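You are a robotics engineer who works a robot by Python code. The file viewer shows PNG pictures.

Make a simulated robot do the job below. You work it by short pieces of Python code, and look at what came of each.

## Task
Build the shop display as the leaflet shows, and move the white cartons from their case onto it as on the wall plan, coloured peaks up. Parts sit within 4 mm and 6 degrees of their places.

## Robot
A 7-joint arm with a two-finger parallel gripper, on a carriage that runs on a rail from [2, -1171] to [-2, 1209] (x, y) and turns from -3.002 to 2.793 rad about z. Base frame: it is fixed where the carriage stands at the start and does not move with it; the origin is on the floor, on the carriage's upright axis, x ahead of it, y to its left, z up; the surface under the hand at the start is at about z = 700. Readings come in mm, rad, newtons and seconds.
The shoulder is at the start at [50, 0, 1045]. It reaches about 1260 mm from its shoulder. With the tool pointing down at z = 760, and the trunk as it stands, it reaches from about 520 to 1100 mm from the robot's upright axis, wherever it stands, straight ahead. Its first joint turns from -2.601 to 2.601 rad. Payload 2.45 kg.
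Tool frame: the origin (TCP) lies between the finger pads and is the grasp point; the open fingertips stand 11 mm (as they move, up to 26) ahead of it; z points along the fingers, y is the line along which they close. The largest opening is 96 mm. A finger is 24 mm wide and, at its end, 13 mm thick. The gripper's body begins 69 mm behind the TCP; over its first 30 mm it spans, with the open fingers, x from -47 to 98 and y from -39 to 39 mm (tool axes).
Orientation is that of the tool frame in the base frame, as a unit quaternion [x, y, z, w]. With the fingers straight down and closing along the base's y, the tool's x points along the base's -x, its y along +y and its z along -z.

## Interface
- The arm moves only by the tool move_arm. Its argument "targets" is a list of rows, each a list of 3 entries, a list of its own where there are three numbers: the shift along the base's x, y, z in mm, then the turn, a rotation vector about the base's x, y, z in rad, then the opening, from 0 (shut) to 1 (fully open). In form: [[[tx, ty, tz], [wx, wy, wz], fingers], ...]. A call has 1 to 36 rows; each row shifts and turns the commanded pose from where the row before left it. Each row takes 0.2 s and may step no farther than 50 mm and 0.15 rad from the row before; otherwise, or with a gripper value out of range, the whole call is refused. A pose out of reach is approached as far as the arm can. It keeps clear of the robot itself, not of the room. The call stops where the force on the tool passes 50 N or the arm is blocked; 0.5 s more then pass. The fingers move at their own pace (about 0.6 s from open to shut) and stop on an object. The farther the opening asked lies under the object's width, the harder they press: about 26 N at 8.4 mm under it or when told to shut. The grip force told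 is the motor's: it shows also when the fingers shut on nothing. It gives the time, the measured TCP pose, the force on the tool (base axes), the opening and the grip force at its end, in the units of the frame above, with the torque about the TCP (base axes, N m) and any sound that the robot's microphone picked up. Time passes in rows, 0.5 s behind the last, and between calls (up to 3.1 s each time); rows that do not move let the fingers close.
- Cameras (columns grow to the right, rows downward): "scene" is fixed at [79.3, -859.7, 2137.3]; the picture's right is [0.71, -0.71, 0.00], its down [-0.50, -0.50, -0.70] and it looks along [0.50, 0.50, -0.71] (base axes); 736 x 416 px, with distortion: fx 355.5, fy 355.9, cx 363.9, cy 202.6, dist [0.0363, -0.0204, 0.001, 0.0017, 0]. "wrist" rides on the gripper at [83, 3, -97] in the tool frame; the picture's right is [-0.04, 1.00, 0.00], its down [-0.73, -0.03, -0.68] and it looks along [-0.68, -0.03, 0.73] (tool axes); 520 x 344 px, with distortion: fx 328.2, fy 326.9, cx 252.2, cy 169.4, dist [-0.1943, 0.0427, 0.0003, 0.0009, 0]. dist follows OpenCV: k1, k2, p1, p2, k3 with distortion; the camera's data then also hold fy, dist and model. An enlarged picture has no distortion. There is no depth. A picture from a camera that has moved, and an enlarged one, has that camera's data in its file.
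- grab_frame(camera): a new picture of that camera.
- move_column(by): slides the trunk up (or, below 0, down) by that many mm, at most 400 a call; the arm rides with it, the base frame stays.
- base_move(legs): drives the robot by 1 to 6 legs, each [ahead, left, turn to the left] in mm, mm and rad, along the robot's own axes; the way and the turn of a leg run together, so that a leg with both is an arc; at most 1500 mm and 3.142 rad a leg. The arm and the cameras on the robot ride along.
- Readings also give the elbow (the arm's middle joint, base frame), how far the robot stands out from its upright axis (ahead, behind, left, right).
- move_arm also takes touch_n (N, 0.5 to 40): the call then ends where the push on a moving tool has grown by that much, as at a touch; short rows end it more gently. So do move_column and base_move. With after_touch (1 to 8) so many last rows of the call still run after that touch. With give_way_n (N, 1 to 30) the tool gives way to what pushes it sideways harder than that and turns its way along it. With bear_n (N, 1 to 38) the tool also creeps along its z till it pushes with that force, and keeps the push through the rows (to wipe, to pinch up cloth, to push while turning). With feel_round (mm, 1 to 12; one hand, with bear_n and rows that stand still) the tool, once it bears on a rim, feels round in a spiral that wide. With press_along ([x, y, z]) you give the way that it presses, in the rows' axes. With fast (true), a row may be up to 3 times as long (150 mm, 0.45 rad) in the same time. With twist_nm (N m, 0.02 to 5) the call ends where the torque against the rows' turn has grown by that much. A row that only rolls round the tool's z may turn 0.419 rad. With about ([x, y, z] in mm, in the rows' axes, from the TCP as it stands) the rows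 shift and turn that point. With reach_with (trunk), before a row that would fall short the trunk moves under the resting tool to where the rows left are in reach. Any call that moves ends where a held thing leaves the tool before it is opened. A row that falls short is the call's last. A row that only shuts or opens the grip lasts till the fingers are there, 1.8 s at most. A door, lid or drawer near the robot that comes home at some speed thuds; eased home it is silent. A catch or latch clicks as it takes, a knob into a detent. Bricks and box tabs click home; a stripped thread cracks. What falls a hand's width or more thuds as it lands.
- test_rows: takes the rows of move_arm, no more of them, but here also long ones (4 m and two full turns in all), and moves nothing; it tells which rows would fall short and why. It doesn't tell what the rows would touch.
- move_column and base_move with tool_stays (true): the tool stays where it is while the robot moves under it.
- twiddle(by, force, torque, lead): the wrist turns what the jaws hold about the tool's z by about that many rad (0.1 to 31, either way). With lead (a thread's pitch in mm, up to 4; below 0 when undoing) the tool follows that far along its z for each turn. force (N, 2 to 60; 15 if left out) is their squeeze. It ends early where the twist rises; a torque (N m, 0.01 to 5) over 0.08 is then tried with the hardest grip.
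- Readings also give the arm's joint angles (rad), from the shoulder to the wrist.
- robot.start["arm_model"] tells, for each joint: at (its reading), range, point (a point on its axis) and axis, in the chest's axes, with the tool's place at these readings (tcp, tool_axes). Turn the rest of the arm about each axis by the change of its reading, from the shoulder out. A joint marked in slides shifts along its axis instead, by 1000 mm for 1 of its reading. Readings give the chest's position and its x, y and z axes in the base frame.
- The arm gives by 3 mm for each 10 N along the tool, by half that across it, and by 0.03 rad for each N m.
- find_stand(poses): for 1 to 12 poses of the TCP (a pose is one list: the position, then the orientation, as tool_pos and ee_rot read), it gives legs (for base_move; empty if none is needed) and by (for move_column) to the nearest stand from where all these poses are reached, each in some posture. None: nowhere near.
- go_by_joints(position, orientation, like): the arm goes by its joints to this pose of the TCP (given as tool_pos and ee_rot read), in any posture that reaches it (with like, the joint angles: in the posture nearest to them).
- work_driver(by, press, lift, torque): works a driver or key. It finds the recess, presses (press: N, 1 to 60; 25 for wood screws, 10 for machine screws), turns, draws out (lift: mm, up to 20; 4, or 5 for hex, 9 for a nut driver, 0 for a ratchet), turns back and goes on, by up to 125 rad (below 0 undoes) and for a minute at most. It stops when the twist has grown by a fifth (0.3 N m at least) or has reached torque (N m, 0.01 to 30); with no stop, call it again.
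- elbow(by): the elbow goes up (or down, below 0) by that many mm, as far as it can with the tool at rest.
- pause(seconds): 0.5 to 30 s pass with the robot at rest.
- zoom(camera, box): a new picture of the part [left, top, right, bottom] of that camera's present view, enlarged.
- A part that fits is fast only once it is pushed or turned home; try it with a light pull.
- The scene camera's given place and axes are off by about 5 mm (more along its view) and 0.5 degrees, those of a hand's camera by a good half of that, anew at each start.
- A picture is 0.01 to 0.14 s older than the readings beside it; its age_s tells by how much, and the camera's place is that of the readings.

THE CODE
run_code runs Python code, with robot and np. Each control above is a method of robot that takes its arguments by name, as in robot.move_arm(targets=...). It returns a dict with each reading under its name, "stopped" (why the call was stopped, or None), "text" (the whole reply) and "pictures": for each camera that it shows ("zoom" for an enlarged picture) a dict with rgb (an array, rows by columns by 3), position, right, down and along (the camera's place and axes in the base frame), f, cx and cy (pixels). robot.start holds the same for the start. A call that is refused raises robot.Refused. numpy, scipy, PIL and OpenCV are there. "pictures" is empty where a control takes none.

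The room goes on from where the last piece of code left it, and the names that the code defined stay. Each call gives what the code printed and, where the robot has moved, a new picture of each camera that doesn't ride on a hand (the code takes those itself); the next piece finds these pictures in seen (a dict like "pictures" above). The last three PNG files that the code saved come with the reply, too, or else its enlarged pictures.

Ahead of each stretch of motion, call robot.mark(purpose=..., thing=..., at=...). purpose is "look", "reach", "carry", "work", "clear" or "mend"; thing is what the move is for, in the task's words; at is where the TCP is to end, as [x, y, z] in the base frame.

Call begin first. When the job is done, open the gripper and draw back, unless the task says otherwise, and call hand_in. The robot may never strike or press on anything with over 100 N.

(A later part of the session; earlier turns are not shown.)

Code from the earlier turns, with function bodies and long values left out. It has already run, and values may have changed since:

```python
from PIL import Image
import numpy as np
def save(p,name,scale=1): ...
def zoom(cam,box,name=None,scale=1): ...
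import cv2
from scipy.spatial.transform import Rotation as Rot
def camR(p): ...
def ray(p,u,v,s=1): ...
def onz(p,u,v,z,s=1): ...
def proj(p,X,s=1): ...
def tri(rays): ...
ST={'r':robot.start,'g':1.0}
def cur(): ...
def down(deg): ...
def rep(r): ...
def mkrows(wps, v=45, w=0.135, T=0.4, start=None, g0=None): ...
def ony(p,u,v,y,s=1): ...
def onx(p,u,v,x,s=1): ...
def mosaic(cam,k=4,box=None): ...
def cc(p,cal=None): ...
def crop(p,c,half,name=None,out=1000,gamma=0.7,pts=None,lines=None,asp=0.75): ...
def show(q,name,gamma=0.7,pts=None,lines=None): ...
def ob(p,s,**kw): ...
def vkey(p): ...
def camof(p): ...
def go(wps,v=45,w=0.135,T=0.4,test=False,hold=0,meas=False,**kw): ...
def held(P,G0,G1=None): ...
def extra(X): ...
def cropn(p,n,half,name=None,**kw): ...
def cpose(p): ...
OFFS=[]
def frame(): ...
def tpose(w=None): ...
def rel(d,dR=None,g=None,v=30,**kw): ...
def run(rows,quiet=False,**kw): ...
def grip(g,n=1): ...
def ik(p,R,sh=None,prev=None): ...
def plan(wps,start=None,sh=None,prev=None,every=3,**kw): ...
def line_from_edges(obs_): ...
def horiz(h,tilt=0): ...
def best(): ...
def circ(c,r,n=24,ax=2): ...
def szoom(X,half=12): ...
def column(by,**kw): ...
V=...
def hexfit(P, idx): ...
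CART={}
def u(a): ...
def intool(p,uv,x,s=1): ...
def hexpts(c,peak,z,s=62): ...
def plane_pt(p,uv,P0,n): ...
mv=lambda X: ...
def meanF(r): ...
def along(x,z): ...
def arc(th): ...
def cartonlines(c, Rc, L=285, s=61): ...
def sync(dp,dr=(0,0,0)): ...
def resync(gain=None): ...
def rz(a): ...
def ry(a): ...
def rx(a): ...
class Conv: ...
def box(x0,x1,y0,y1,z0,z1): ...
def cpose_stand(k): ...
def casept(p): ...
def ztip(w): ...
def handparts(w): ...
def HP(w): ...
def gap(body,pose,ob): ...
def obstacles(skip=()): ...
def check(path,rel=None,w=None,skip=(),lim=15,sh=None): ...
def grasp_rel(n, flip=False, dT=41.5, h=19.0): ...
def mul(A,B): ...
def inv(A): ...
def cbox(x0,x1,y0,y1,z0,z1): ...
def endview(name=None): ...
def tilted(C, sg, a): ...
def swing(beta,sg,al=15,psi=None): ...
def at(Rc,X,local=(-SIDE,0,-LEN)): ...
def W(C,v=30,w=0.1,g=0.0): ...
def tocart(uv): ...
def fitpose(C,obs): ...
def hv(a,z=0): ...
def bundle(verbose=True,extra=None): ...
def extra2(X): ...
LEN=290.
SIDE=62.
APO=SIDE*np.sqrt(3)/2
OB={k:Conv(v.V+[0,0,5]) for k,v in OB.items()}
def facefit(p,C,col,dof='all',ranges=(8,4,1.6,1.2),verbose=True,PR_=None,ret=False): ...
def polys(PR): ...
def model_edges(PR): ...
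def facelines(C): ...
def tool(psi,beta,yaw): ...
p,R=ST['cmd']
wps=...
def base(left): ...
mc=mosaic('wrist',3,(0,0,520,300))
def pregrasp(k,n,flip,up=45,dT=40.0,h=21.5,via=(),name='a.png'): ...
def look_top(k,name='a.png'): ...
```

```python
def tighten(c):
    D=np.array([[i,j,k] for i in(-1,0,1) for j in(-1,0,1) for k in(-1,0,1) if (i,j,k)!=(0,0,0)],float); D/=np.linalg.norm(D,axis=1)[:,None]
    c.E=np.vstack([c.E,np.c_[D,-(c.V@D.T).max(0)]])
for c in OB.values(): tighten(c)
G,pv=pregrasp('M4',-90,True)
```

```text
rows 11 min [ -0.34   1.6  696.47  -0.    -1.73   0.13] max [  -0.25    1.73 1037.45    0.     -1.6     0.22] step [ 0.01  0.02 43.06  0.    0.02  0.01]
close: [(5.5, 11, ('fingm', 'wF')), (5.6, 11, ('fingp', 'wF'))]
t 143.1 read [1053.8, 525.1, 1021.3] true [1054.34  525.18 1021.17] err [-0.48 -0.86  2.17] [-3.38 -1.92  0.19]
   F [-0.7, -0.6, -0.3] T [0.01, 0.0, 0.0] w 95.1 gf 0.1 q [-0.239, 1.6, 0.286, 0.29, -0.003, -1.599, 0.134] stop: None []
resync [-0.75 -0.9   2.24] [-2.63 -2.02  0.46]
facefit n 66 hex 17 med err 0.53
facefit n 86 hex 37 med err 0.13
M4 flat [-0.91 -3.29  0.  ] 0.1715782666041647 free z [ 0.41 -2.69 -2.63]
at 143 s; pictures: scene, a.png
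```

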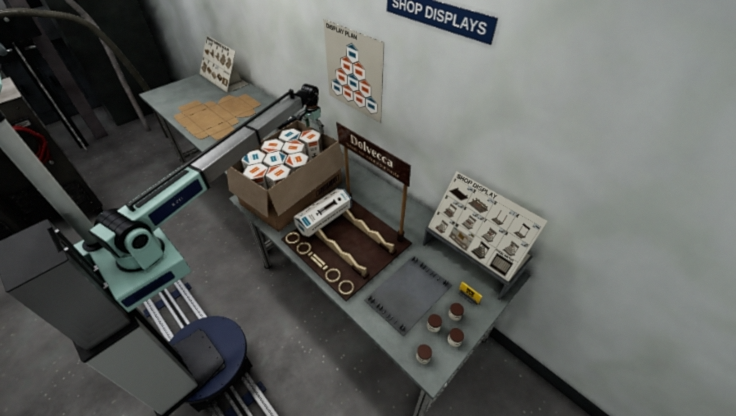

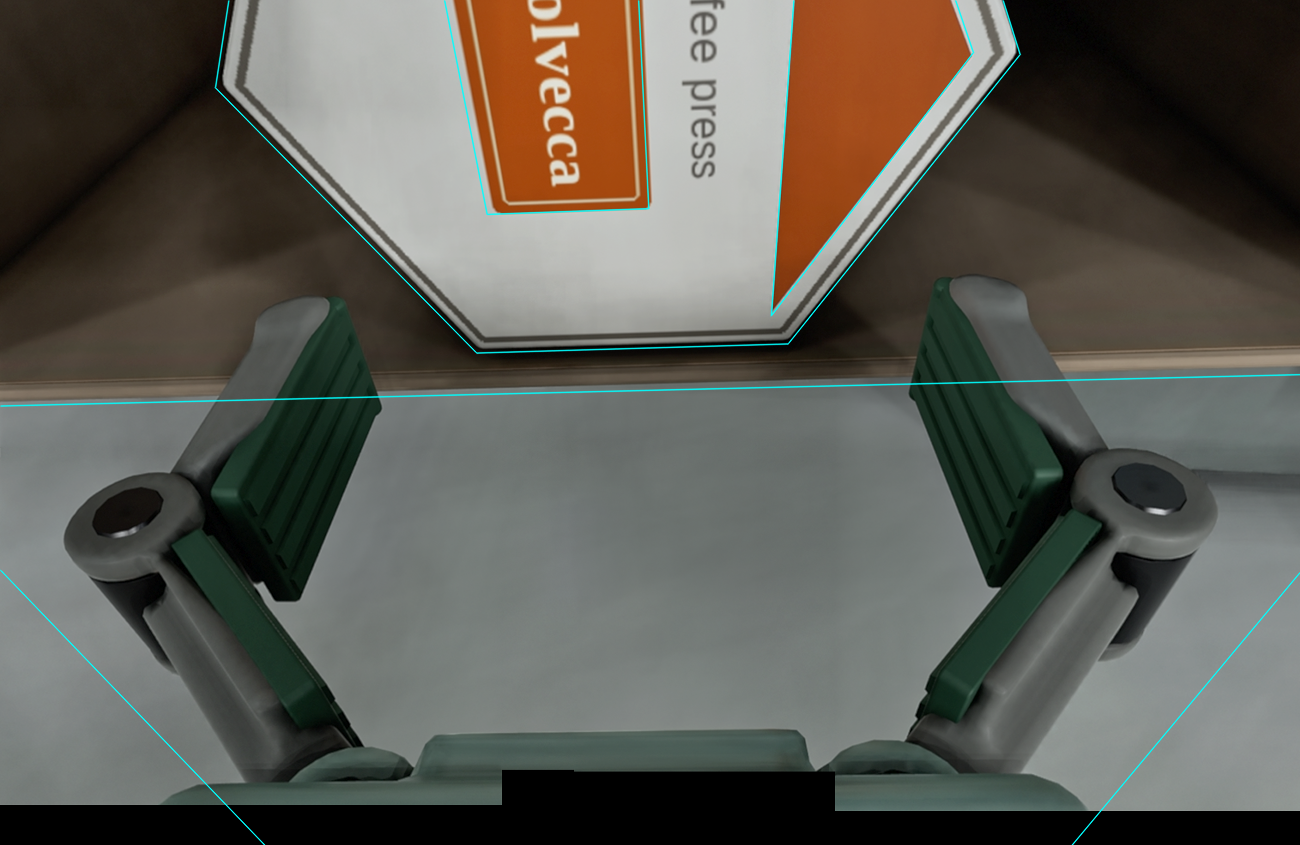

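```python
m=mosaic('wrist',3,(20,0,500,344))
Cg=cpose_stand('M4')
T=mul(Cg,G); print(T[0],T[1].as_euler('zyx',degrees=True)); print(cur(),tpose(),ST['cmd'])
q=cropn(m,(0,0),0.8,'a.png',out=1300,asp=0.7,gamma=0.8,lines=facelines(Cg)[:3]+[[casept([x,y,1003]) for x,y in((-247,-159),(247,-159),(247,159),(-247,159),(-247,-159))]])
```

```text
[1053.91  522.86  974.  ] [ 173.45    0.   -180.  ]
(array([1053.8,  525.1, 1021.3]), Rotation.from_matrix(array([[-0.99, -0.11,  0.  ],
                            [-0.11,  0.99, -0.  ],
                            [-0.  , -0.  , -1.  ]]))) (array([1054.34,  525.18, 1021.17]), Rotation.from_matrix(array([[-0.99, -0.11,  0.  ],
                            [-0.11,  0.99, -0.  ],
                            [-0.  , -0.  , -1.  ]]))) (array([1054.52,  525.68, 1019.89]), Rotation.from_matrix(array([[-0.99, -0.11,  0.  ],
                            [-0.11,  0.99, -0.  ],
                            [-0.  , -0.  , -1.  ]])))
at 143 s; pictures: a.png
```

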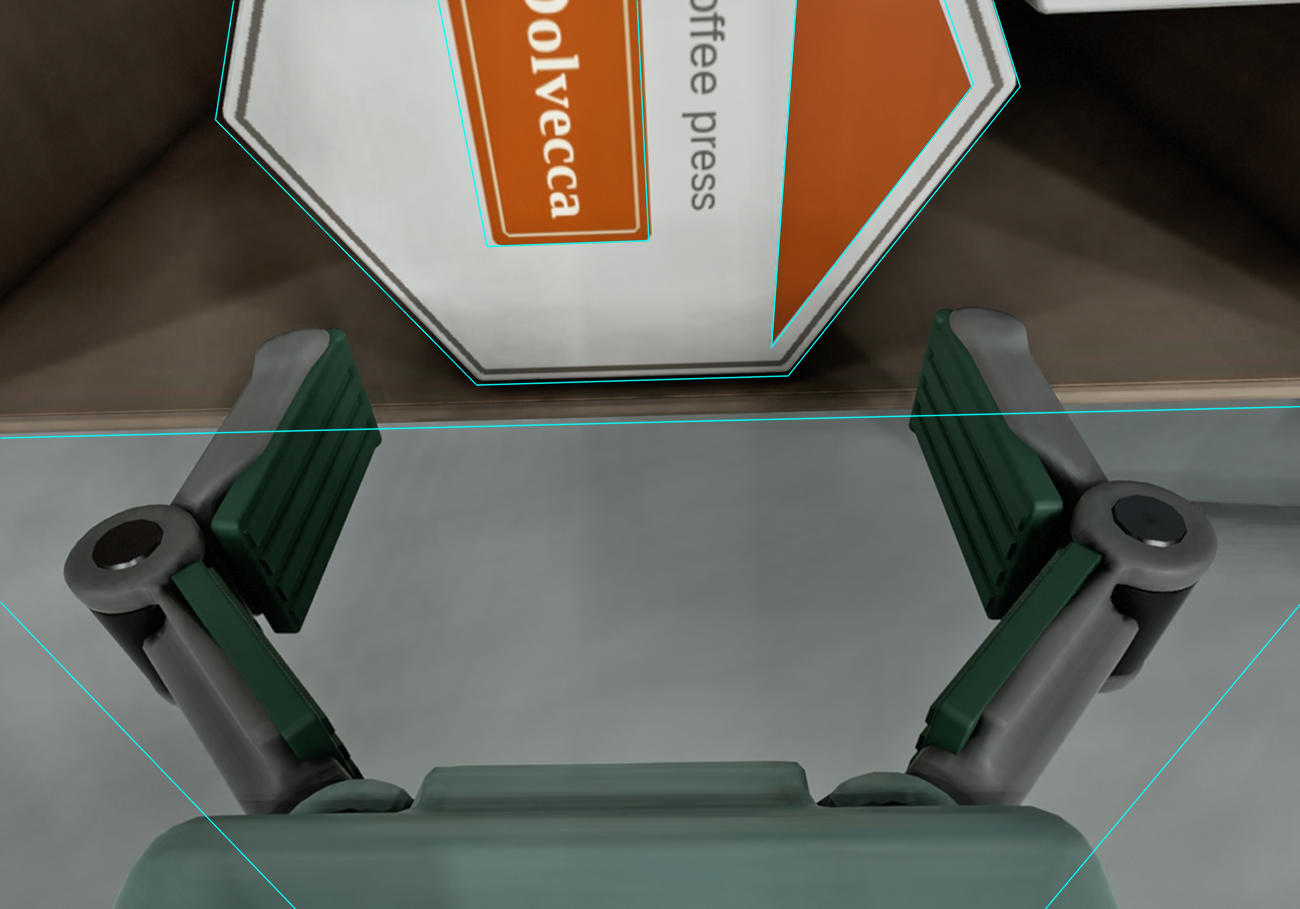

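```python
n=u(6.5)
for z in (998,1003,1008):
    P=[onz(cc(q),uv,z) if False else None for uv in []]
```

```text
at 143 s; pictures: none, as the robot has not moved
```

```python
c=np.r_[CART['M4']['c'],0]
for z in (998,1003,1008):
    print(z,[(onz(cc(q),*uv,z)-c)@n for uv in [(100,413),(1200,387),(650,398),(650,415)]])
for z in (993,995.5): print(z,[(onz(cc(q),*uv,z)-c)@n for uv in [(478,381),(789,373)]])
```

```text
998 [np.float64(56.307024405816954), np.float64(57.45525283206774), np.float64(56.38241377619787), np.float64(60.79547201058091)]
1003 [np.float64(52.260989214510154), np.float64(53.36351995465187), np.float64(52.33337820647774), np.float64(56.570803661384936)]
1008 [np.float64(48.21495402320313), np.float64(49.27178707723621), np.float64(48.284342636757586), np.float64(52.346135312188956)]
993 [np.float64(54.751792610748794), np.float64(54.9872036603896)]
995.5 [np.float64(52.835969647119136), np.float64(53.06687550161358)]
at 143 s; pictures: none, as the robot has not moved
```

```python
CART['M4']['top']=994.0
G=grasp_rel(-90,True,40,21.0)
T=mul(cpose_stand('M4'),G); print(T[0])
pb=best(); print(pb[0])
robot.mark(purpose='reach',thing='orange carton in the case',at=list(map(float,T[0])))
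d=T[0]-pb[0]
r=go([(ST['cmd'][0]+[d[0],d[1],-18],T[1],1.0,8),(ST['cmd'][0]+d,None,1.0,5)],touch_n=7,T=0.3)
m=mosaic('wrist',3,(20,0,500,344))
q=cropn(m,(0,0),0.8,'a.png',out=1300,asp=0.7,gamma=0.8,lines=facelines(cpose_stand('M4'))[:3])
```

```text
[1053.91  522.86  973.  ]
[1054.22  525.32 1020.79]
t 145.8 read [1054.0, 524.1, 973.4] true [1053.93  524.55  972.93] err [-0.28  1.33  0.82] [-1.51  0.03  2.04]
   F [0.5, -0.9, 0.4] T [0.04, 0.03, -0.02] w 95.1 gf 0.1 q [-0.239, 1.553, 0.286, 0.29, -0.002, -1.553, 0.127] stop: None []
at 146 s; pictures: scene, a.png
```

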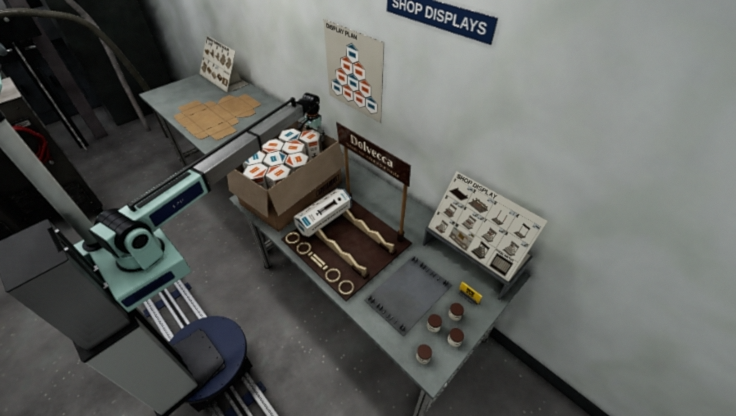

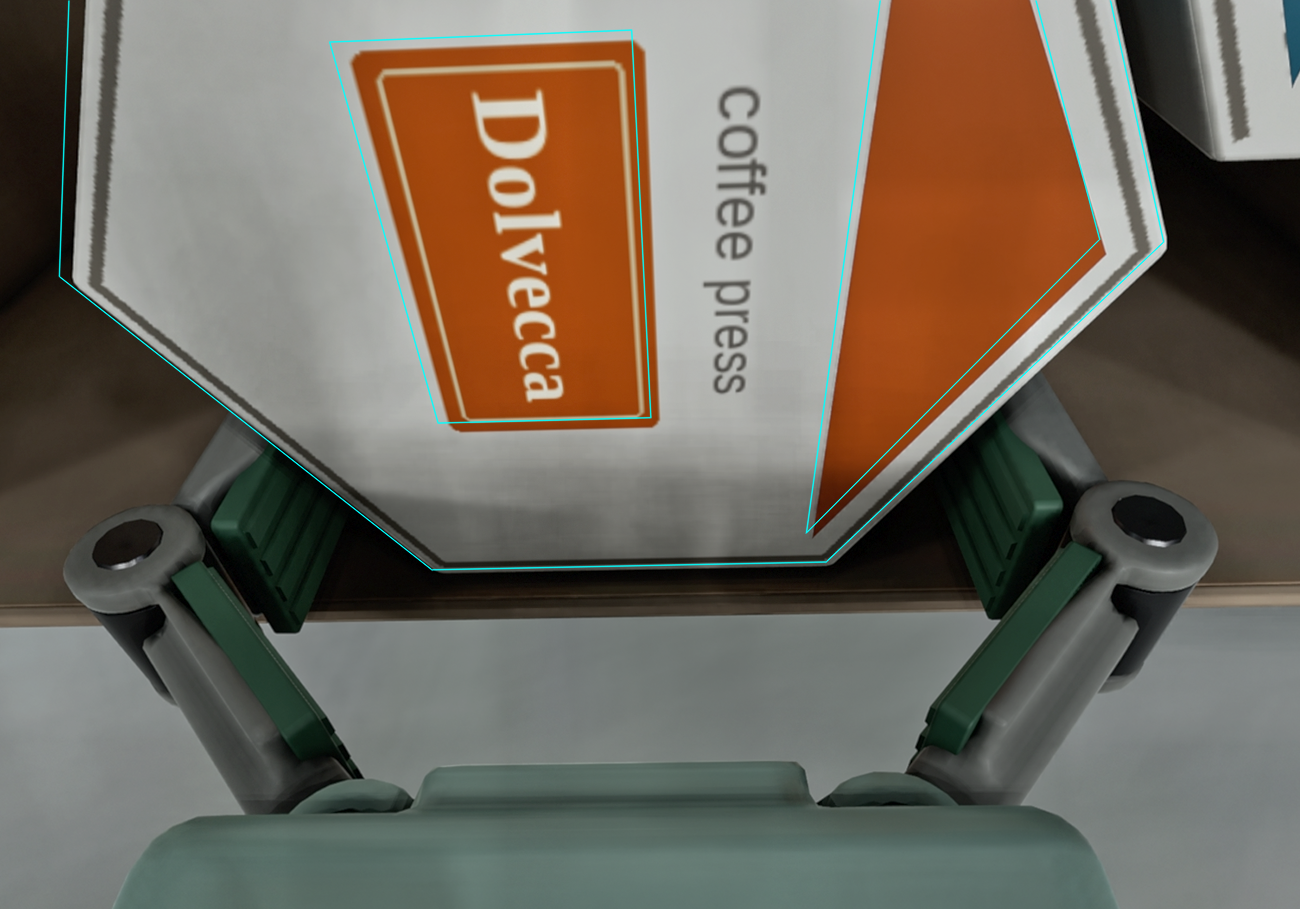

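```python
r=grip(0.0)
m=mosaic('wrist',3,(20,0,500,344))
Cq=facefit(m,cpose_stand('M4'),'o','up'); print(Cq[0],Cq[1].as_rotvec(degrees=True))
Ca=facefit(m,Cq,'o','all',ranges=(1.6,1.2)); print(Ca[0],Ca[1].as_euler('zyx',degrees=True))
Gm=mul(inv(Cq),cur()); print('G',Gm[0],(Gm[1]*G[1].inv()).as_rotvec(degrees=True))
q=cropn(m,(0,0),0.8,'a.png',out=1300,asp=0.7,gamma=0.8,lines=facelines(Cq)[:3])
REF0=mul(inv(cur()),Ca)
```

```text
t 146.9 read [1054.9, 525.0, 974.7] true [1054.48  523.67  974.17] err [0.27 0.44 2.06] [-3.96 -0.49  3.56]
   F [3.3, -0.8, 3.1] T [-0.03, -0.02, 0.02] w 90.5 gf 25.5 q [-0.239, 1.555, 0.286, 0.29, -0.005, -1.553, 0.127] stop: None []
facefit n 105 hex 40 med err 0.13
[1016.13  519.61  993.73] [ 0.    0.   96.54]
facefit n 106 hex 41 med err 0.10
[1016.2   519.64  993.88] [96.54  0.24 -0.2 ]
G [  0.95 -39.14 -19.03] [0.01 0.23 0.23]
at 147 s; pictures: scene, a.png
```

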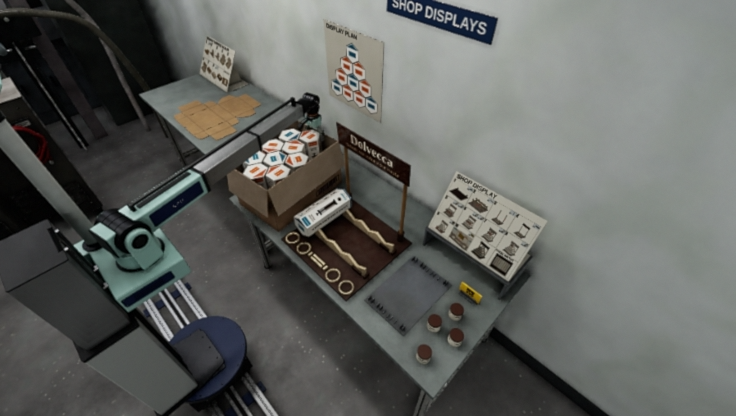

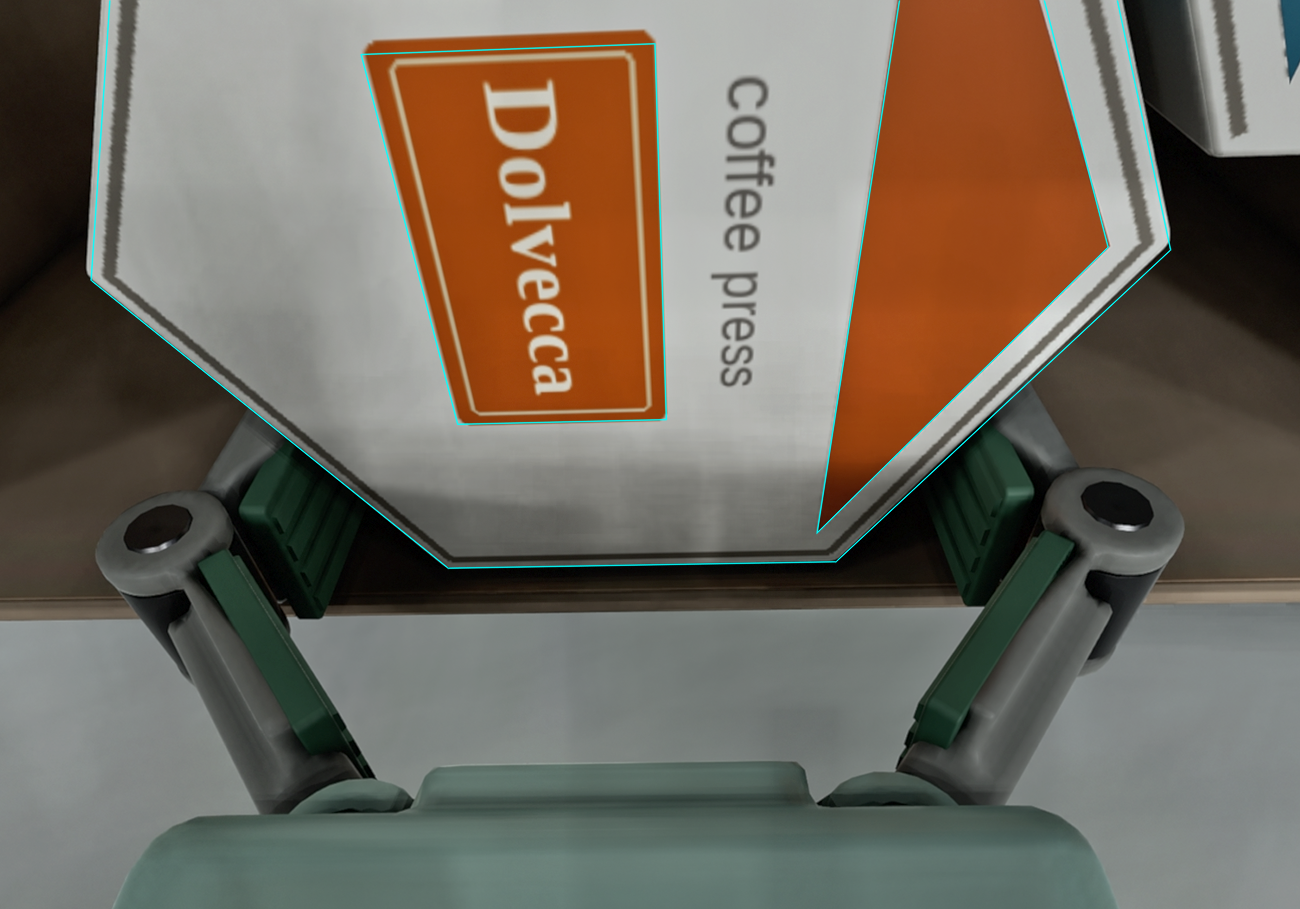

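```python
print(OB.keys())
C0=(np.array([1015.6,518.6,993.8]),rz(96.5))
G=mul(inv(C0),ST['cmd']); print(G[0],(G[1]*grasp_rel(-90,True)[1].inv()).as_rotvec(degrees=True))
sg=-1
def up(C,d): return (C[0]+np.array(d,float),C[1])
lat=-u(96.5)
def liftwps(C0,sg,lat=np.zeros(3),back=0):
    n=C0[1].apply([0,sg,0])
    L=[(25,0,0),(100,1.0,0.4),(190,3.5,1),(250,7,1),(295,11,1),(330,15,1)]
    return [up(tilted(C0,-sg,-a),np.array([0,0,h])+lat*s-n*back*s) for h,a,s in L]
Cs=liftwps(C0,sg,lat*8)
for C in Cs: print(C[0],C[0]+C[1].apply([0,sg*APO,-LEN]),C[0]+C[1].apply([0,-sg*APO,-LEN]))
print(tilted(C0,sg,15)[1].as_matrix(),Cs[-1][1].as_matrix())
Q=plan([W(C) for C in Cs],every=2); res=check(ST['path'],rel=inv(G),w=90,skip=('M4',),lim=8)
```

```text
dict_keys(['fr0', 'fr1', 'fr2', 'fr3', 'fr4', 'br0', 'br1', 'br2', 'br3', 'br4', 'board', 'rings', 'poleR', 'sockpoleR', 'poleL', 'sockpoleL', 'header', 'wN', 'wF', 'wR', 'wL', 'flapR', 'flapN'])
[  0.22 -38.88 -21.69] [ 0.   -0.    0.05]
[1015.6  518.6 1018.8] [1068.95  524.68  728.8 ] [962.25 512.52 728.8 ]
[1010.94  514.85 1092.82] [1069.31  521.5   803.8 ] [962.63 509.34 801.93]
[ 999.01  508.66 1179.98] [1069.85  516.73  893.8 ] [963.36 504.6  887.24]
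[ 981.79  506.7  1235.09] [1069.85  516.73  953.8 ] [963.95 504.66 940.71]
[ 962.51  504.5  1273.23] [1069.85  516.73  998.8 ] [965.12 504.8  978.31]
[ 943.75  502.36 1300.02] [1069.85  516.73 1033.8 ] [ 966.79  504.99 1006.01]
[[-0.11 -0.96 -0.26]
 [ 0.99 -0.11 -0.03]
 [ 0.   -0.26  0.97]] [[-0.11 -0.96 -0.26]
 [ 0.99 -0.11 -0.03]
 [ 0.   -0.26  0.97]]
[1054.  523.  972.] [  -0.24    1.55 1035.75    0.     -1.55    0.13]
[1054.  523. 1002.] [  -0.24    1.58 1034.45   -0.     -1.58    0.13]
[1050.  520. 1062.] [  -0.24    1.64 1030.04   -0.     -1.62    0.13]
[1044.  516. 1121.] [  -0.24    1.7  1023.2    -0.01   -1.66    0.12]
[1033.  513. 1180.] [  -0.24    1.76 1013.04   -0.01   -1.68    0.12]
[1014.  511. 1237.] [ -0.24   1.82 991.48  -0.02  -1.67   0.13]
[ 991.  508. 1283.] [ -0.25   1.87 961.24  -0.03  -1.63   0.13]
[ 987.  507. 1289.] [ -0.25   1.88 956.21  -0.04  -1.62   0.13]
rows 13 min [ -0.25   1.55 956.21  -0.04  -1.68   0.12] max [  -0.24    1.88 1035.75    0.     -1.55    0.13] step [ 0.    0.03 16.28  0.01  0.02  0.  ]
close: [(2.8, 11, ('CARTON', 'wF')), (3.7, 0, ('linkm', 'wF')), (4.2, 0, ('linkp', 'wF')), (6.2, 0, ('fingm', 'wF')), (6.7, 1, ('fingp', 'wF')), (7.2, 1, ('CARTON', 'L3'))]
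at 147 s; pictures: none, as the robot has not moved
```

```python
def Rh(psi,beta,sg): return rz(psi)*ry(-beta)*rx(sg*15)
def liftwps(C0,sg,lat=np.zeros(3),back=0,L=None):
    n=C0[1].apply([0,sg,0])
    L=L or [(25,0,0),(100,1.0,0.4),(190,3.5,1),(250,7,1),(295,11,1),(350,15,1)]
    return [up(tilted(C0,-sg,-a),np.array([0,0,h])+lat*s-n*back*s) for h,a,s in L]
Cs=liftwps(C0,sg,lat*8)
V=lambda C,l=(-SIDE,0,-LEN): C[0]+C[1].apply(l)
print(V(Cs[-1]))
wl=[W(Cs[0],12),W(Cs[1],22)]+[W(C,28) for C in Cs[2:]]
wc=[W(at(Rh(62,8,sg),(880,290,1040)),32),W(at(Rh(30,30,sg),(835,130,990)),32),W(at(Rh(15,50,sg),(880,62,880)),30),W(at(Rh(15,56,sg),(925,60,835)),18)]
Q=plan(wl+wc,every=3,T=0.6); res=check(ST['path'],rel=inv(G),w=90,skip=('M4',),lim=25)
```

```text
[1025.34  449.26 1039.9 ]
[1054.  523.  972.] [  -0.24    1.55 1035.75    0.     -1.55    0.13]
[1054.  523.  991.] [  -0.24    1.57 1035.25   -0.     -1.57    0.13]
[1051.  521. 1049.] [  -0.24    1.63 1031.09   -0.     -1.62    0.13]
[1043.  516. 1123.] [  -0.24    1.7  1022.95   -0.01   -1.66    0.12]
[1026.  512. 1204.] [  -0.24    1.78 1005.03   -0.01   -1.68    0.12]
[ 997.  508. 1279.] [ -0.25   1.87 972.17  -0.03  -1.65   0.13]
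[ 954.  459. 1311.] [ -0.21   1.92 919.94  -0.03  -1.65   0.25]
[ 900.  381. 1313.] [ -0.13   1.95 856.51  -0.03  -1.66   0.44]
[ 850.  302. 1307.] [ -0.03   1.97 792.73  -0.    -1.64   0.61]
[ 806.  221. 1284.] [  0.09   1.96 722.03   0.07  -1.53   0.73]
[ 763.  142. 1259.] [  0.23   1.94 660.47   0.14  -1.41   0.83]
[ 736.   92. 1197.] [  0.32   1.84 597.62   0.22  -1.17   0.89]
[ 718.   59. 1119.] [  0.39   1.67 548.04   0.33  -0.86   0.89]
[ 726.   45. 1061.] [  0.41   1.53 546.31   0.48  -0.66   0.78]
[ 735.   42. 1036.] [  0.42   1.47 554.35   0.58  -0.58   0.69]
[ 735.   42. 1036.] [  0.42   1.47 554.35   0.58  -0.58   0.69]
rows 42 min [ -0.25   1.47 542.08  -0.03  -1.68   0.12] max [   0.42    1.97 1035.75    0.58   -0.58    0.9 ] step [ 0.05  0.06 24.22  0.05  0.1   0.06]
close: [(3.0, 14, ('CARTON', 'wF')), (3.7, 2, ('linkm', 'wF')), (4.2, 2, ('linkp', 'wF')), (6.2, 2, ('fingm', 'wF')), (6.7, 2, ('fingp', 'wF')), (7.2, 2, ('CARTON', 'L3')), (12.3, 12, ('CARTON', 'M3')), (13.8, 42, ('CARTON', 'S')), (15.8, 25, ('CARTON', 'flapR')), (15.8, 25, ('CARTON', 'wR')), (23.9, 25, ('CARTON', 'R2'))]
at 147 s; pictures: none, as the robot has not moved
```

```python
robot.mark(purpose='carry',thing='orange carton to the bottom row, second valley',at=[693.,27.,806.])
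r=go(wl,T=0.6)
def inhand(k,name='a.png',guess=None,ranges=None):
    m=mosaic('wrist',3,(20,0,500,344)); Tm=cur()
    Cg=mul(Tm,ST.get('rel') if guess is None else guess)
    Ca=facefit(m,Cg,CART[k]['col'],'all',**({'ranges':ranges} if ranges else {}))
    ST['rel']=mul(inv(Tm),Ca)
    d=mul(inv(REF0),ST['rel']); print('in hand: shift',d[0],'rot',d[1].as_rotvec(degrees=True),'w',ST['r']['gripper_width'])
    cropn(m,(0,0),0.8,name,out=1000,asp=0.7,gamma=0.8,lines=facelines(Ca)[:3])
    return mul(best(),ST['rel'])
ST['rel']=REF0
Cm=inhand('M4'); print(Cm[0],V(Cm))
```

```text
t 151.7 read [986.3, 505.8, 1310.9] true [ 985.76  507.03 1311.06] err [-0.85 -0.44  1.93] [-1.67  1.4   1.96]
   F [-0.1, -1.4, -4.7] T [0.0, -0.06, -0.03] w 90.2 gf 24.3 q [-0.246, 1.902, 0.25, 0.253, -0.037, -1.644, 0.127] stop: None []
facefit n 106 hex 41 med err 0.07
in hand: shift [ 2.52  1.41 -0.36] rot [-2.21  0.21 -0.07] w 90.2
[ 942.36  503.4  1318.09] [1033.09  450.21 1040.81]
at 152 s; pictures: scene, a.png
```

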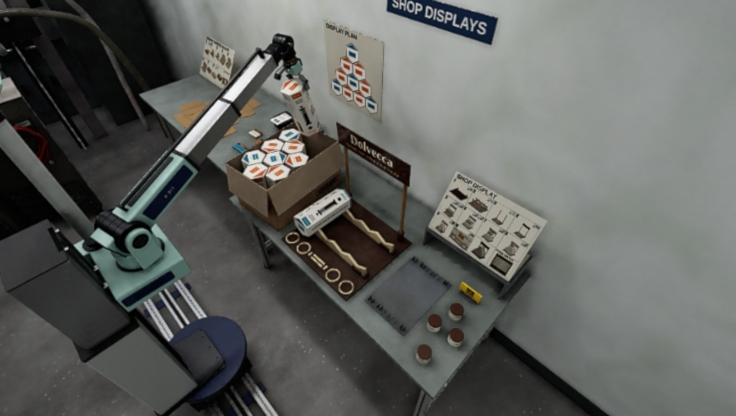

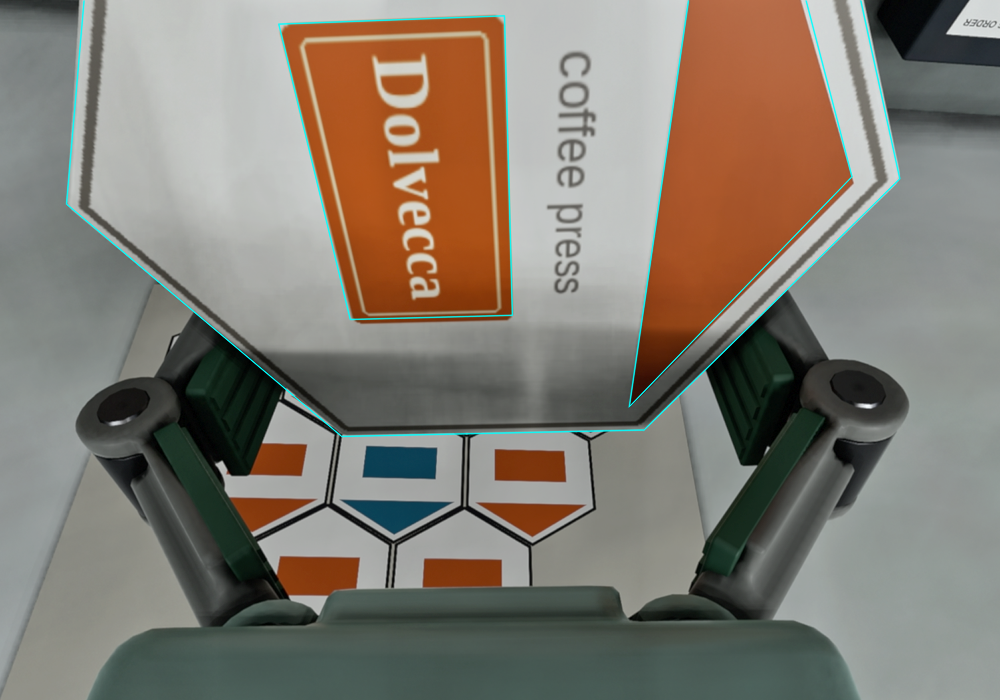

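```python
print(len(OFFS),np.array([o[0] for o in OFFS]).mean(0),np.array([o[0] for o in OFFS]).std(0))
for o in OFFS[-5:]: print(o[0],o[1].as_rotvec())
w=frame(); print(OFFS[-1][0])
z=robot.grab_frame(camera='wrist'); print([k for k in z.keys()])
```

```text
55 [ 83.02   4.27 -96.56] [1.11 0.91 0.93]
[ 83.6    3.12 -97.56] [-0.57 -0.6   1.53]
[ 82.41   4.47 -96.47] [-0.57 -0.6   1.53]
[ 83.01   4.66 -96.1 ] [-0.58 -0.6   1.53]
[ 83.61   2.99 -95.99] [-0.57 -0.6   1.53]
[ 83.29   5.29 -96.88] [-0.58 -0.6   1.53]
[ 83.29   5.29 -96.88]
['stopped', 'text', 'taken', 'pictures']
at 152 s; pictures: none, as the robot has not moved
```

```python
T0=(np.array([1054.48,523.67,974.17]),Rot.from_rotvec(np.array([-3.96,-0.49,3.56])*1e-3)*mul(C0,G)[1])
REF0=mul(inv(T0),Ca)
def inhand(k,name='a.png',guess=None,ranges=None):
    m=mosaic('wrist',3,(20,0,500,344)); Tm=tpose(m)
    Cg=mul(Tm,ST.get('rel') if guess is None else guess)
    Ca=facefit(m,Cg,CART[k]['col'],'all',**({'ranges':ranges} if ranges else {}))
    ST['rel']=mul(inv(Tm),Ca); ST['m']=m
    d=mul(inv(REF0),ST['rel']); print('in hand: shift',d[0],'rot',d[1].as_rotvec(degrees=True),'w',ST['r']['gripper_width'])
    cropn(m,(0,0),0.8,name,out=1000,asp=0.7,gamma=0.8,lines=facelines(Ca)[:3])
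    return mul(best(),ST['rel'])
Cm=inhand('M4',name=None,guess=REF0)
wc=[W(at(Rh(62,8,sg),(880,290,1055)),32),W(at(Rh(30,30,sg),(835,130,995)),32),W(at(Rh(15,50,sg),(880,60,885)),28),W(at(Rh(15,56,sg),(925,58,840)),16)]
Q=plan(wc,every=0,T=0.6); res=check(ST['path'],rel=inv(G),w=90,skip=('M4',),lim=25)
r=go(wc,T=0.6)
Cm=inhand('M4'); print(Cm[0],V(Cm),(Rh(15,56,sg).inv()*Cm[1]).as_rotvec(degrees=True))
z=szoom((850,80,880)); crop(z,(850,80,880),380,'b.png',lines=cartonlines(*Cm,L=LEN,s=SIDE))
```

```text
facefit n 106 hex 41 med err 0.08
in hand: shift [ 0.05  1.65 -1.2 ] rot [-2.27  0.29 -0.16] w 90.2
rows 29 min [ -0.25   1.48 541.61  -0.04  -1.68   0.13] max [  0.42   1.98 961.99   0.57  -0.59   0.9 ] step [ 0.05  0.05 23.99  0.05  0.09  0.06]
close: [(17.0, 29, ('CARTON', 'S')), (23.7, 11, ('CARTON', 'flapR')), (23.7, 11, ('CARTON', 'wR'))]
t 158.2 read [733.4, 39.8, 1042.9] true [ 732.32   40.1  1041.81] err [-3.17  0.14  0.38] [-2.19  1.11  1.26]
   F [0.1, 0.2, -4.8] T [-0.2, 0.44, 0.0] w 87.4 gf 24.4 q [0.428, 1.485, 0.045, 0.047, 0.572, -0.597, 0.696] stop: None []
facefit n 91 hex 28 med err 0.14
in hand: shift [-0.1   2.01 -0.14] rot [0.81 1.89 2.4 ] w 87.4
[ 715.71   80.88 1046.95] [918.79  60.71 831.79] [1.04 1.89 2.33]
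at 158 s; pictures: scene, a.png, b.png
```

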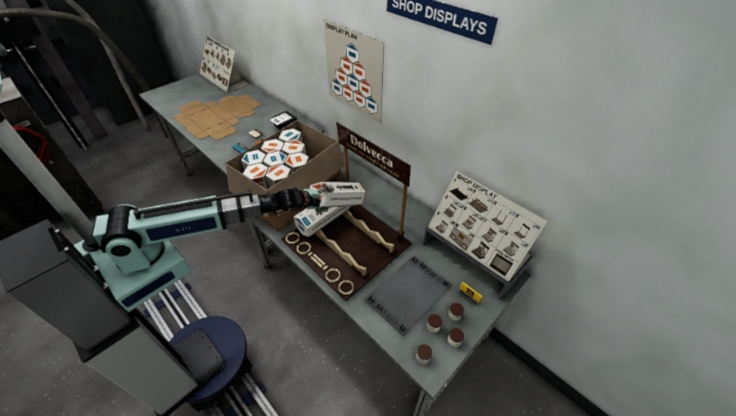

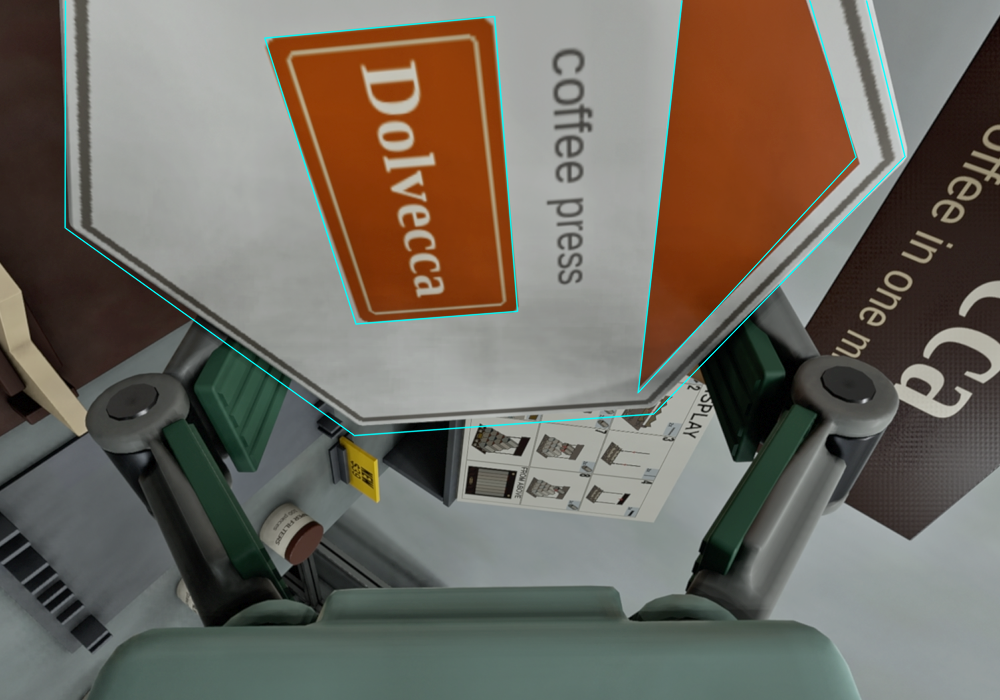

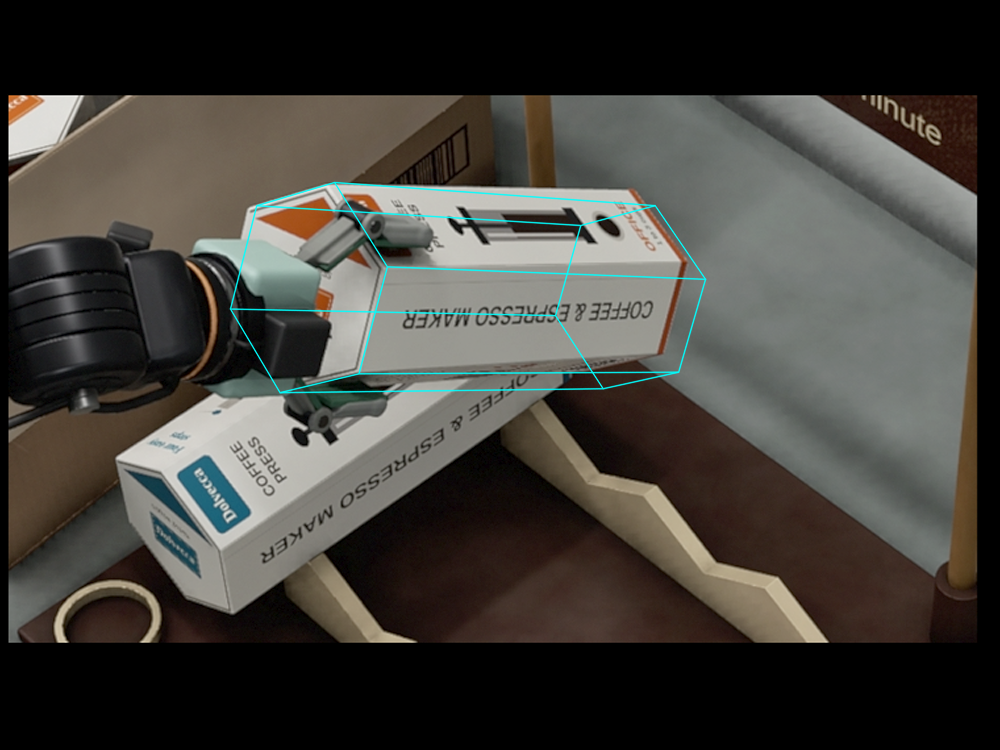

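```python
RS=0.25; GX,GY=np.meshgrid(np.arange(-64,64,RS),np.arange(-56,56,RS)); GP=np.c_[GX.ravel(),GY.ravel(),np.zeros(GX.size)]
HM=np.ones(GX.shape,bool)
for a in range(30,360,60): HM&=(GX*np.cos(np.radians(a))+GY*np.sin(np.radians(a))<APO-0.6)
def rectify(p,C):
    q=cc(p); uv=proj(q,C[0]+C[1].apply(GP)).astype(np.float32).reshape(GX.shape+(2,))
    im=cv2.remap(p['rgb'],uv[...,0],uv[...,1],cv2.INTER_LINEAR)
    ok=cv2.erode((im.sum(2)>6).astype(np.uint8),np.ones((9,9),np.uint8))>0
    return im,ok
def band(im,ok,s):
    L=np.log(im.astype(np.float32).sum(2)+25); w=ok.astype(np.float32)
    f=lambda s_: cv2.GaussianBlur(L*w,(0,0),s_)/np.maximum(cv2.GaussianBlur(w,(0,0),s_),1e-3)
    return (f(s)-f(3*s+2))*w
def track(ref,p,C,scales=(10,6,3,1.5,1.2),verbose=True):
    im0,ok0=ref; q=cc(p)
    for s in scales:
        for it in range(6):
            im,ok=rectify(p,C); okk=ok&ok0&HM
            A=band(im0,okk,s); B=band(im,okk,s)
            gy,gx=np.gradient((A+B)/2,RS); sel=(cv2.erode(okk.astype(np.uint8),np.ones((3,3),np.uint8))>0)&(np.hypot(gx,gy)>0.15*np.hypot(gx,gy)[okk].std())
            idx=np.flatnonzero(sel.ravel())[::3]
            X=GP[idx]; d=X-C[1].inv().apply(np.array(q['position'])-C[0])
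            # motion of a face point, seen along its ray in the present face plane
            J=[]
            for k in range(6):
                mv=np.tile(np.eye(3)[k],(len(X),1)) if k<3 else np.cross(np.eye(3)[k-3],X)
                pl=mv-d*(mv[:,2:]/d[:,2:]); J.append(gx.ravel()[idx]*pl[:,0]+gy.ravel()[idx]*pl[:,1])
            J=np.array(J).T; a,b=A.ravel()[idx],B.ravel()[idx]; g=np.sqrt((a@a)/(b@b)); e=a-b*g
            wt=1/(1+(e/(1.5*e.std()+1e-6))**2)
            x=np.linalg.lstsq(J*wt[:,None]**.5,e*wt**.5,rcond=None)[0]
            C=mul(C,(x[:3],Rot.from_rotvec(x[3:])))
            if np.abs(x[:3]).max()<0.02 and np.abs(x[3:]).max()<3e-4: break
    ncc=np.corrcoef(a,b)[0,1]
    if verbose: print('track ncc %.3f n %d'%(ncc,len(idx)))
    ST['ncc']=ncc
    return C
CREF=Cq; TEX=rectify(m,CREF); REF0=mul(inv(T0),CREF)
Image.fromarray(TEX[0]).save('c.png')
m1=ST['m']; T1=tpose(m1)
C1=track(TEX,m1,mul(T1,ST['rel']))
d=mul(inv(REF0),mul(inv(T1),C1)); print(d[0],d[1].as_rotvec(degrees=True)); print(C1[0],V(C1))
cropn(m1,(0,0),0.8,'a.png',out=1000,asp=0.7,gamma=0.8,lines=facelines(C1)[:3])
crop(z,(850,80,880),380,'b.png',lines=cartonlines(*C1,L=LEN,s=SIDE))
```

```text
track ncc 0.991 n 17826
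[-0.11  1.11  0.06] [3.96 0.83 2.78]
[ 714.23   80.19 1046.8 ] [920.65  75.06 833.94]
at 158 s; pictures: c.png, a.png, b.png
```

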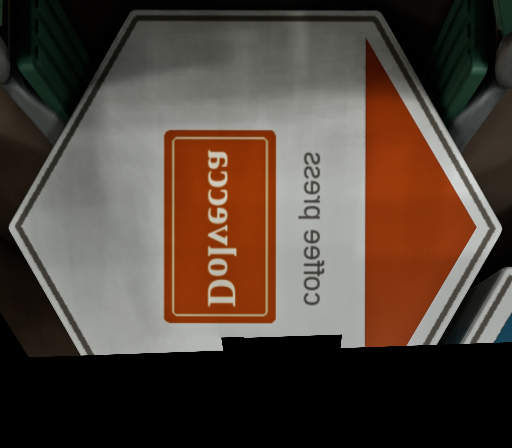

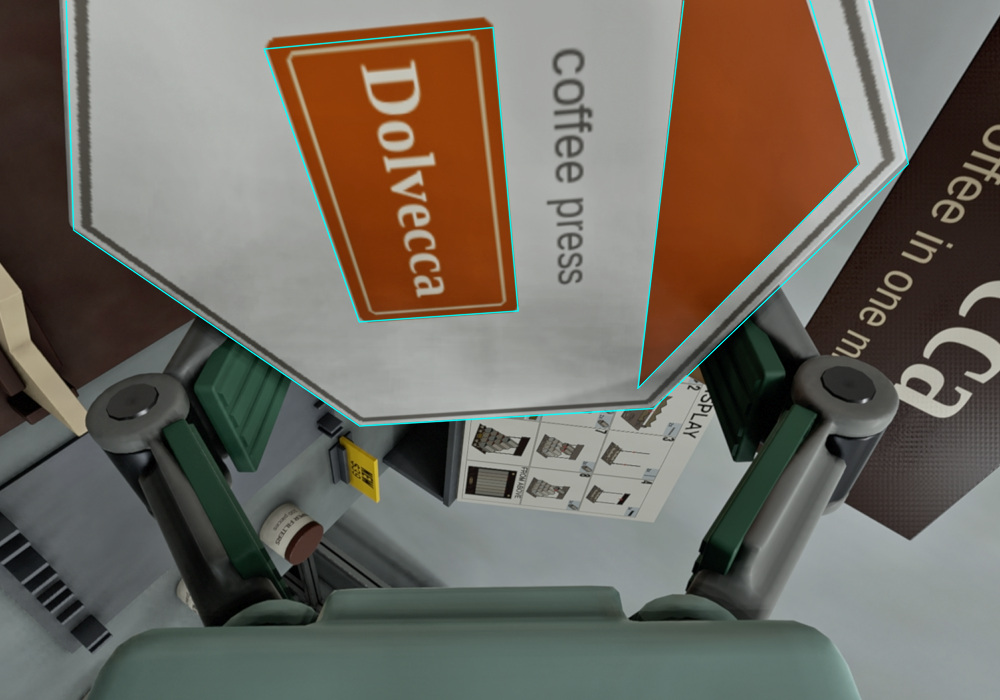

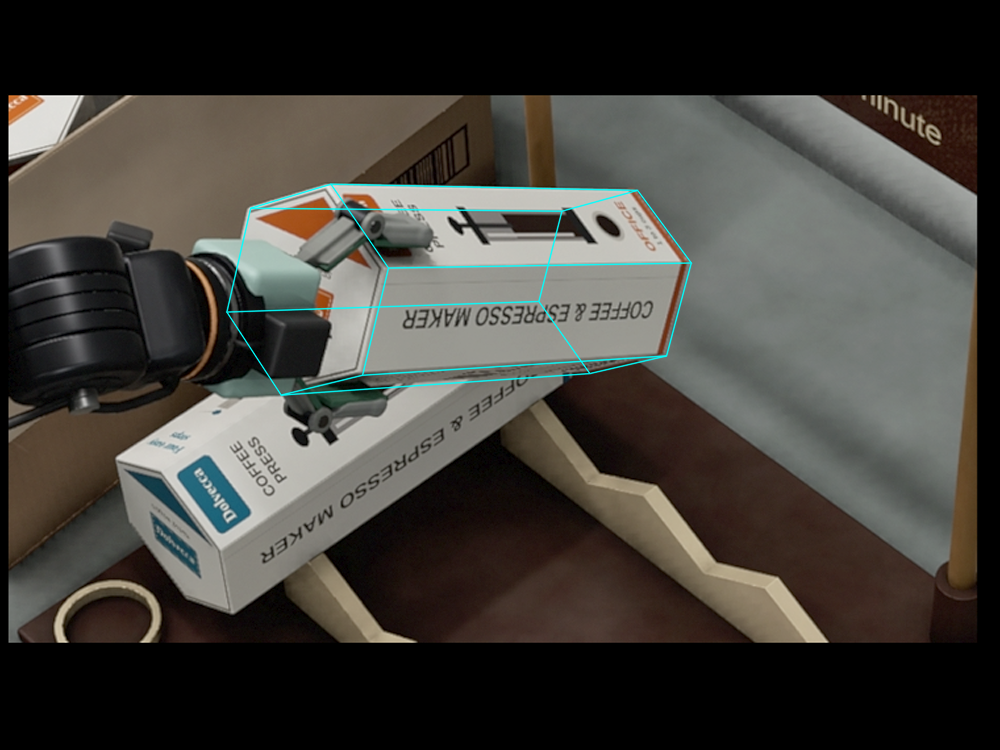

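```python
def inhand(k,name='a.png',guess=None,scene=None):
    m=mosaic('wrist',3,(20,0,500,344)); Tm=tpose(m)
    Cg=mul(Tm,ST.get('rel') if guess is None else guess)
    Ca=track(TEX,m,Cg)
    ST['rel']=mul(inv(Tm),Ca); ST['m']=m
    d=mul(inv(REF0),ST['rel']); C=mul(best(),ST['rel'])
    print('in hand: shift',d[0],'rot',d[1].as_rotvec(degrees=True),'w',ST['r']['gripper_width']); desc(C)
    if name: cropn(m,(0,0),0.8,name,out=900,asp=0.7,gamma=0.8,lines=facelines(Ca)[:3])
    if scene:
        X=C[0]+C[1].apply([0,0,-145]); crop(szoom(X),X,340,scene,lines=cartonlines(*C,L=LEN,s=SIDE),asp=0.6)
    return C
def desc(C):
    ax=C[1].apply([0,0,-1]); yaw=np.degrees(np.arctan2(ax[1],ax[0])); be=np.degrees(np.arccos(-ax[2]))
    roll=((rz(yaw)*ry(-be)).inv()*C[1]).as_rotvec(degrees=True)[2]
    print('  face',C[0],'yaw %.1f beta %.1f roll %.1f'%(yaw,be,roll),'far vertex',V(C),'near vertex',V(C,(-SIDE,0,0)))
    return yaw,be,roll
ST['rel']=mul(inv(T1),C1)
Cm=inhand('M4',None)
desc(at(Rh(15,56,sg),(925,58,840)))
print(OB['br1'].__dict__.keys())
```

```text
track ncc 0.991 n 17817
in hand: shift [-0.11  1.11  0.05] rot [3.96 0.83 2.78] w 87.4
  face [ 715.69   80.06 1047.06] yaw 1.6 beta 56.0 roll 10.2 far vertex [922.08  74.79 834.17] near vertex [681.85  68.2  996.48]
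  face [ 715.48   79.3  1047.33] yaw -2.9 beta 57.3 roll 9.9 far vertex [925.73  57.93 839.29] near vertex [681.99  70.32 995.93]
dict_keys(['E', 'V', 'P'])
at 158 s; pictures: 822_zoom.png, 823_zoom.png, 824_zoom.png
```

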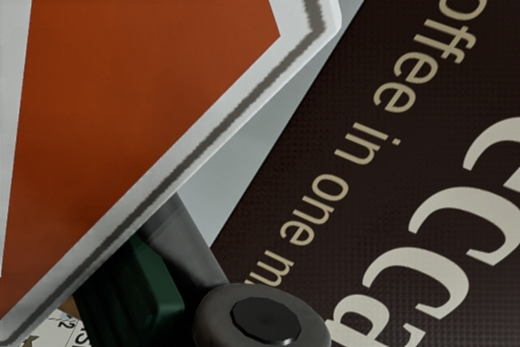

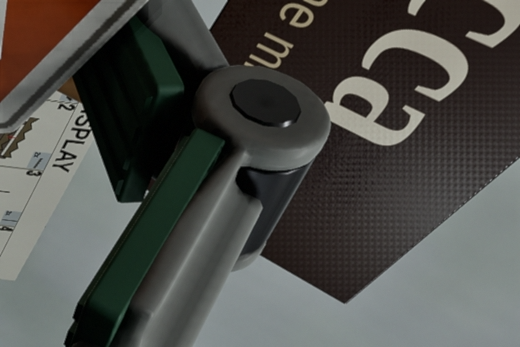

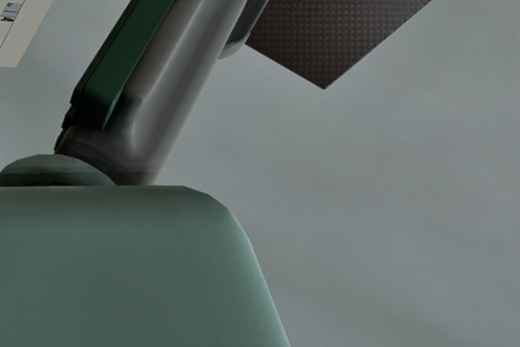

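```python
def ori(beta,roll=0,yaw=0): return rz(yaw)*ry(-beta)*rz(roll)
def atc(Rc,y,xv,zv):
    # far face centre at y, far low vertex at x, z
    p,_=at(Rc,(xv,0,zv)); p[1]+=y-(p+Rc.apply([0,0,-LEN]))[1]; return p,Rc
G=mul(inv(Cm),ST['cmd'])
wp=[W(atc(ori(68,6.2),66,945,828),22,0.08),W(atc(ori(80,2.8),63,958,818),18,0.07)]
Q=plan(wp,every=0,T=0.6); res=check(ST['path'],rel=inv(G),w=88,skip=('M4',),lim=20)
r=go(wp,T=0.6)
Cm=inhand('M4',scene='b.png')
```

```text
rows 10 min [  0.42   1.11 541.94   0.57  -0.59  -0.7 ] max [  0.5    1.48 557.24   2.12  -0.39   0.7 ] step [0.01 0.06 4.59 0.28 0.06 0.26]
close: [(7.3, 0, ('CARTON', 'S'))]
t 160.6 read [702.9, 22.8, 925.7] true [699.49  23.28 925.29] err [-3.07  1.32 -0.99] [ 1.75 10.77 -3.69]
   F [0.5, 0.3, -4.8] T [-0.23, 0.56, -0.04] w 87.5 gf 23.7 q [0.499, 1.117, 0.047, 0.049, 2.107, -0.489, -0.682] stop: None []
track ncc 0.989 n 17620
in hand: shift [-0.19  1.77 -0.18] rot [4.02 1.02 3.39] w 87.5
  face [685.41  64.27 928.68] yaw -0.0 beta 79.4 roll 3.2 far vertex [959.08  60.66 814.52] near vertex [674.02  60.76 867.83]
at 161 s; pictures: scene, a.png, b.png
```

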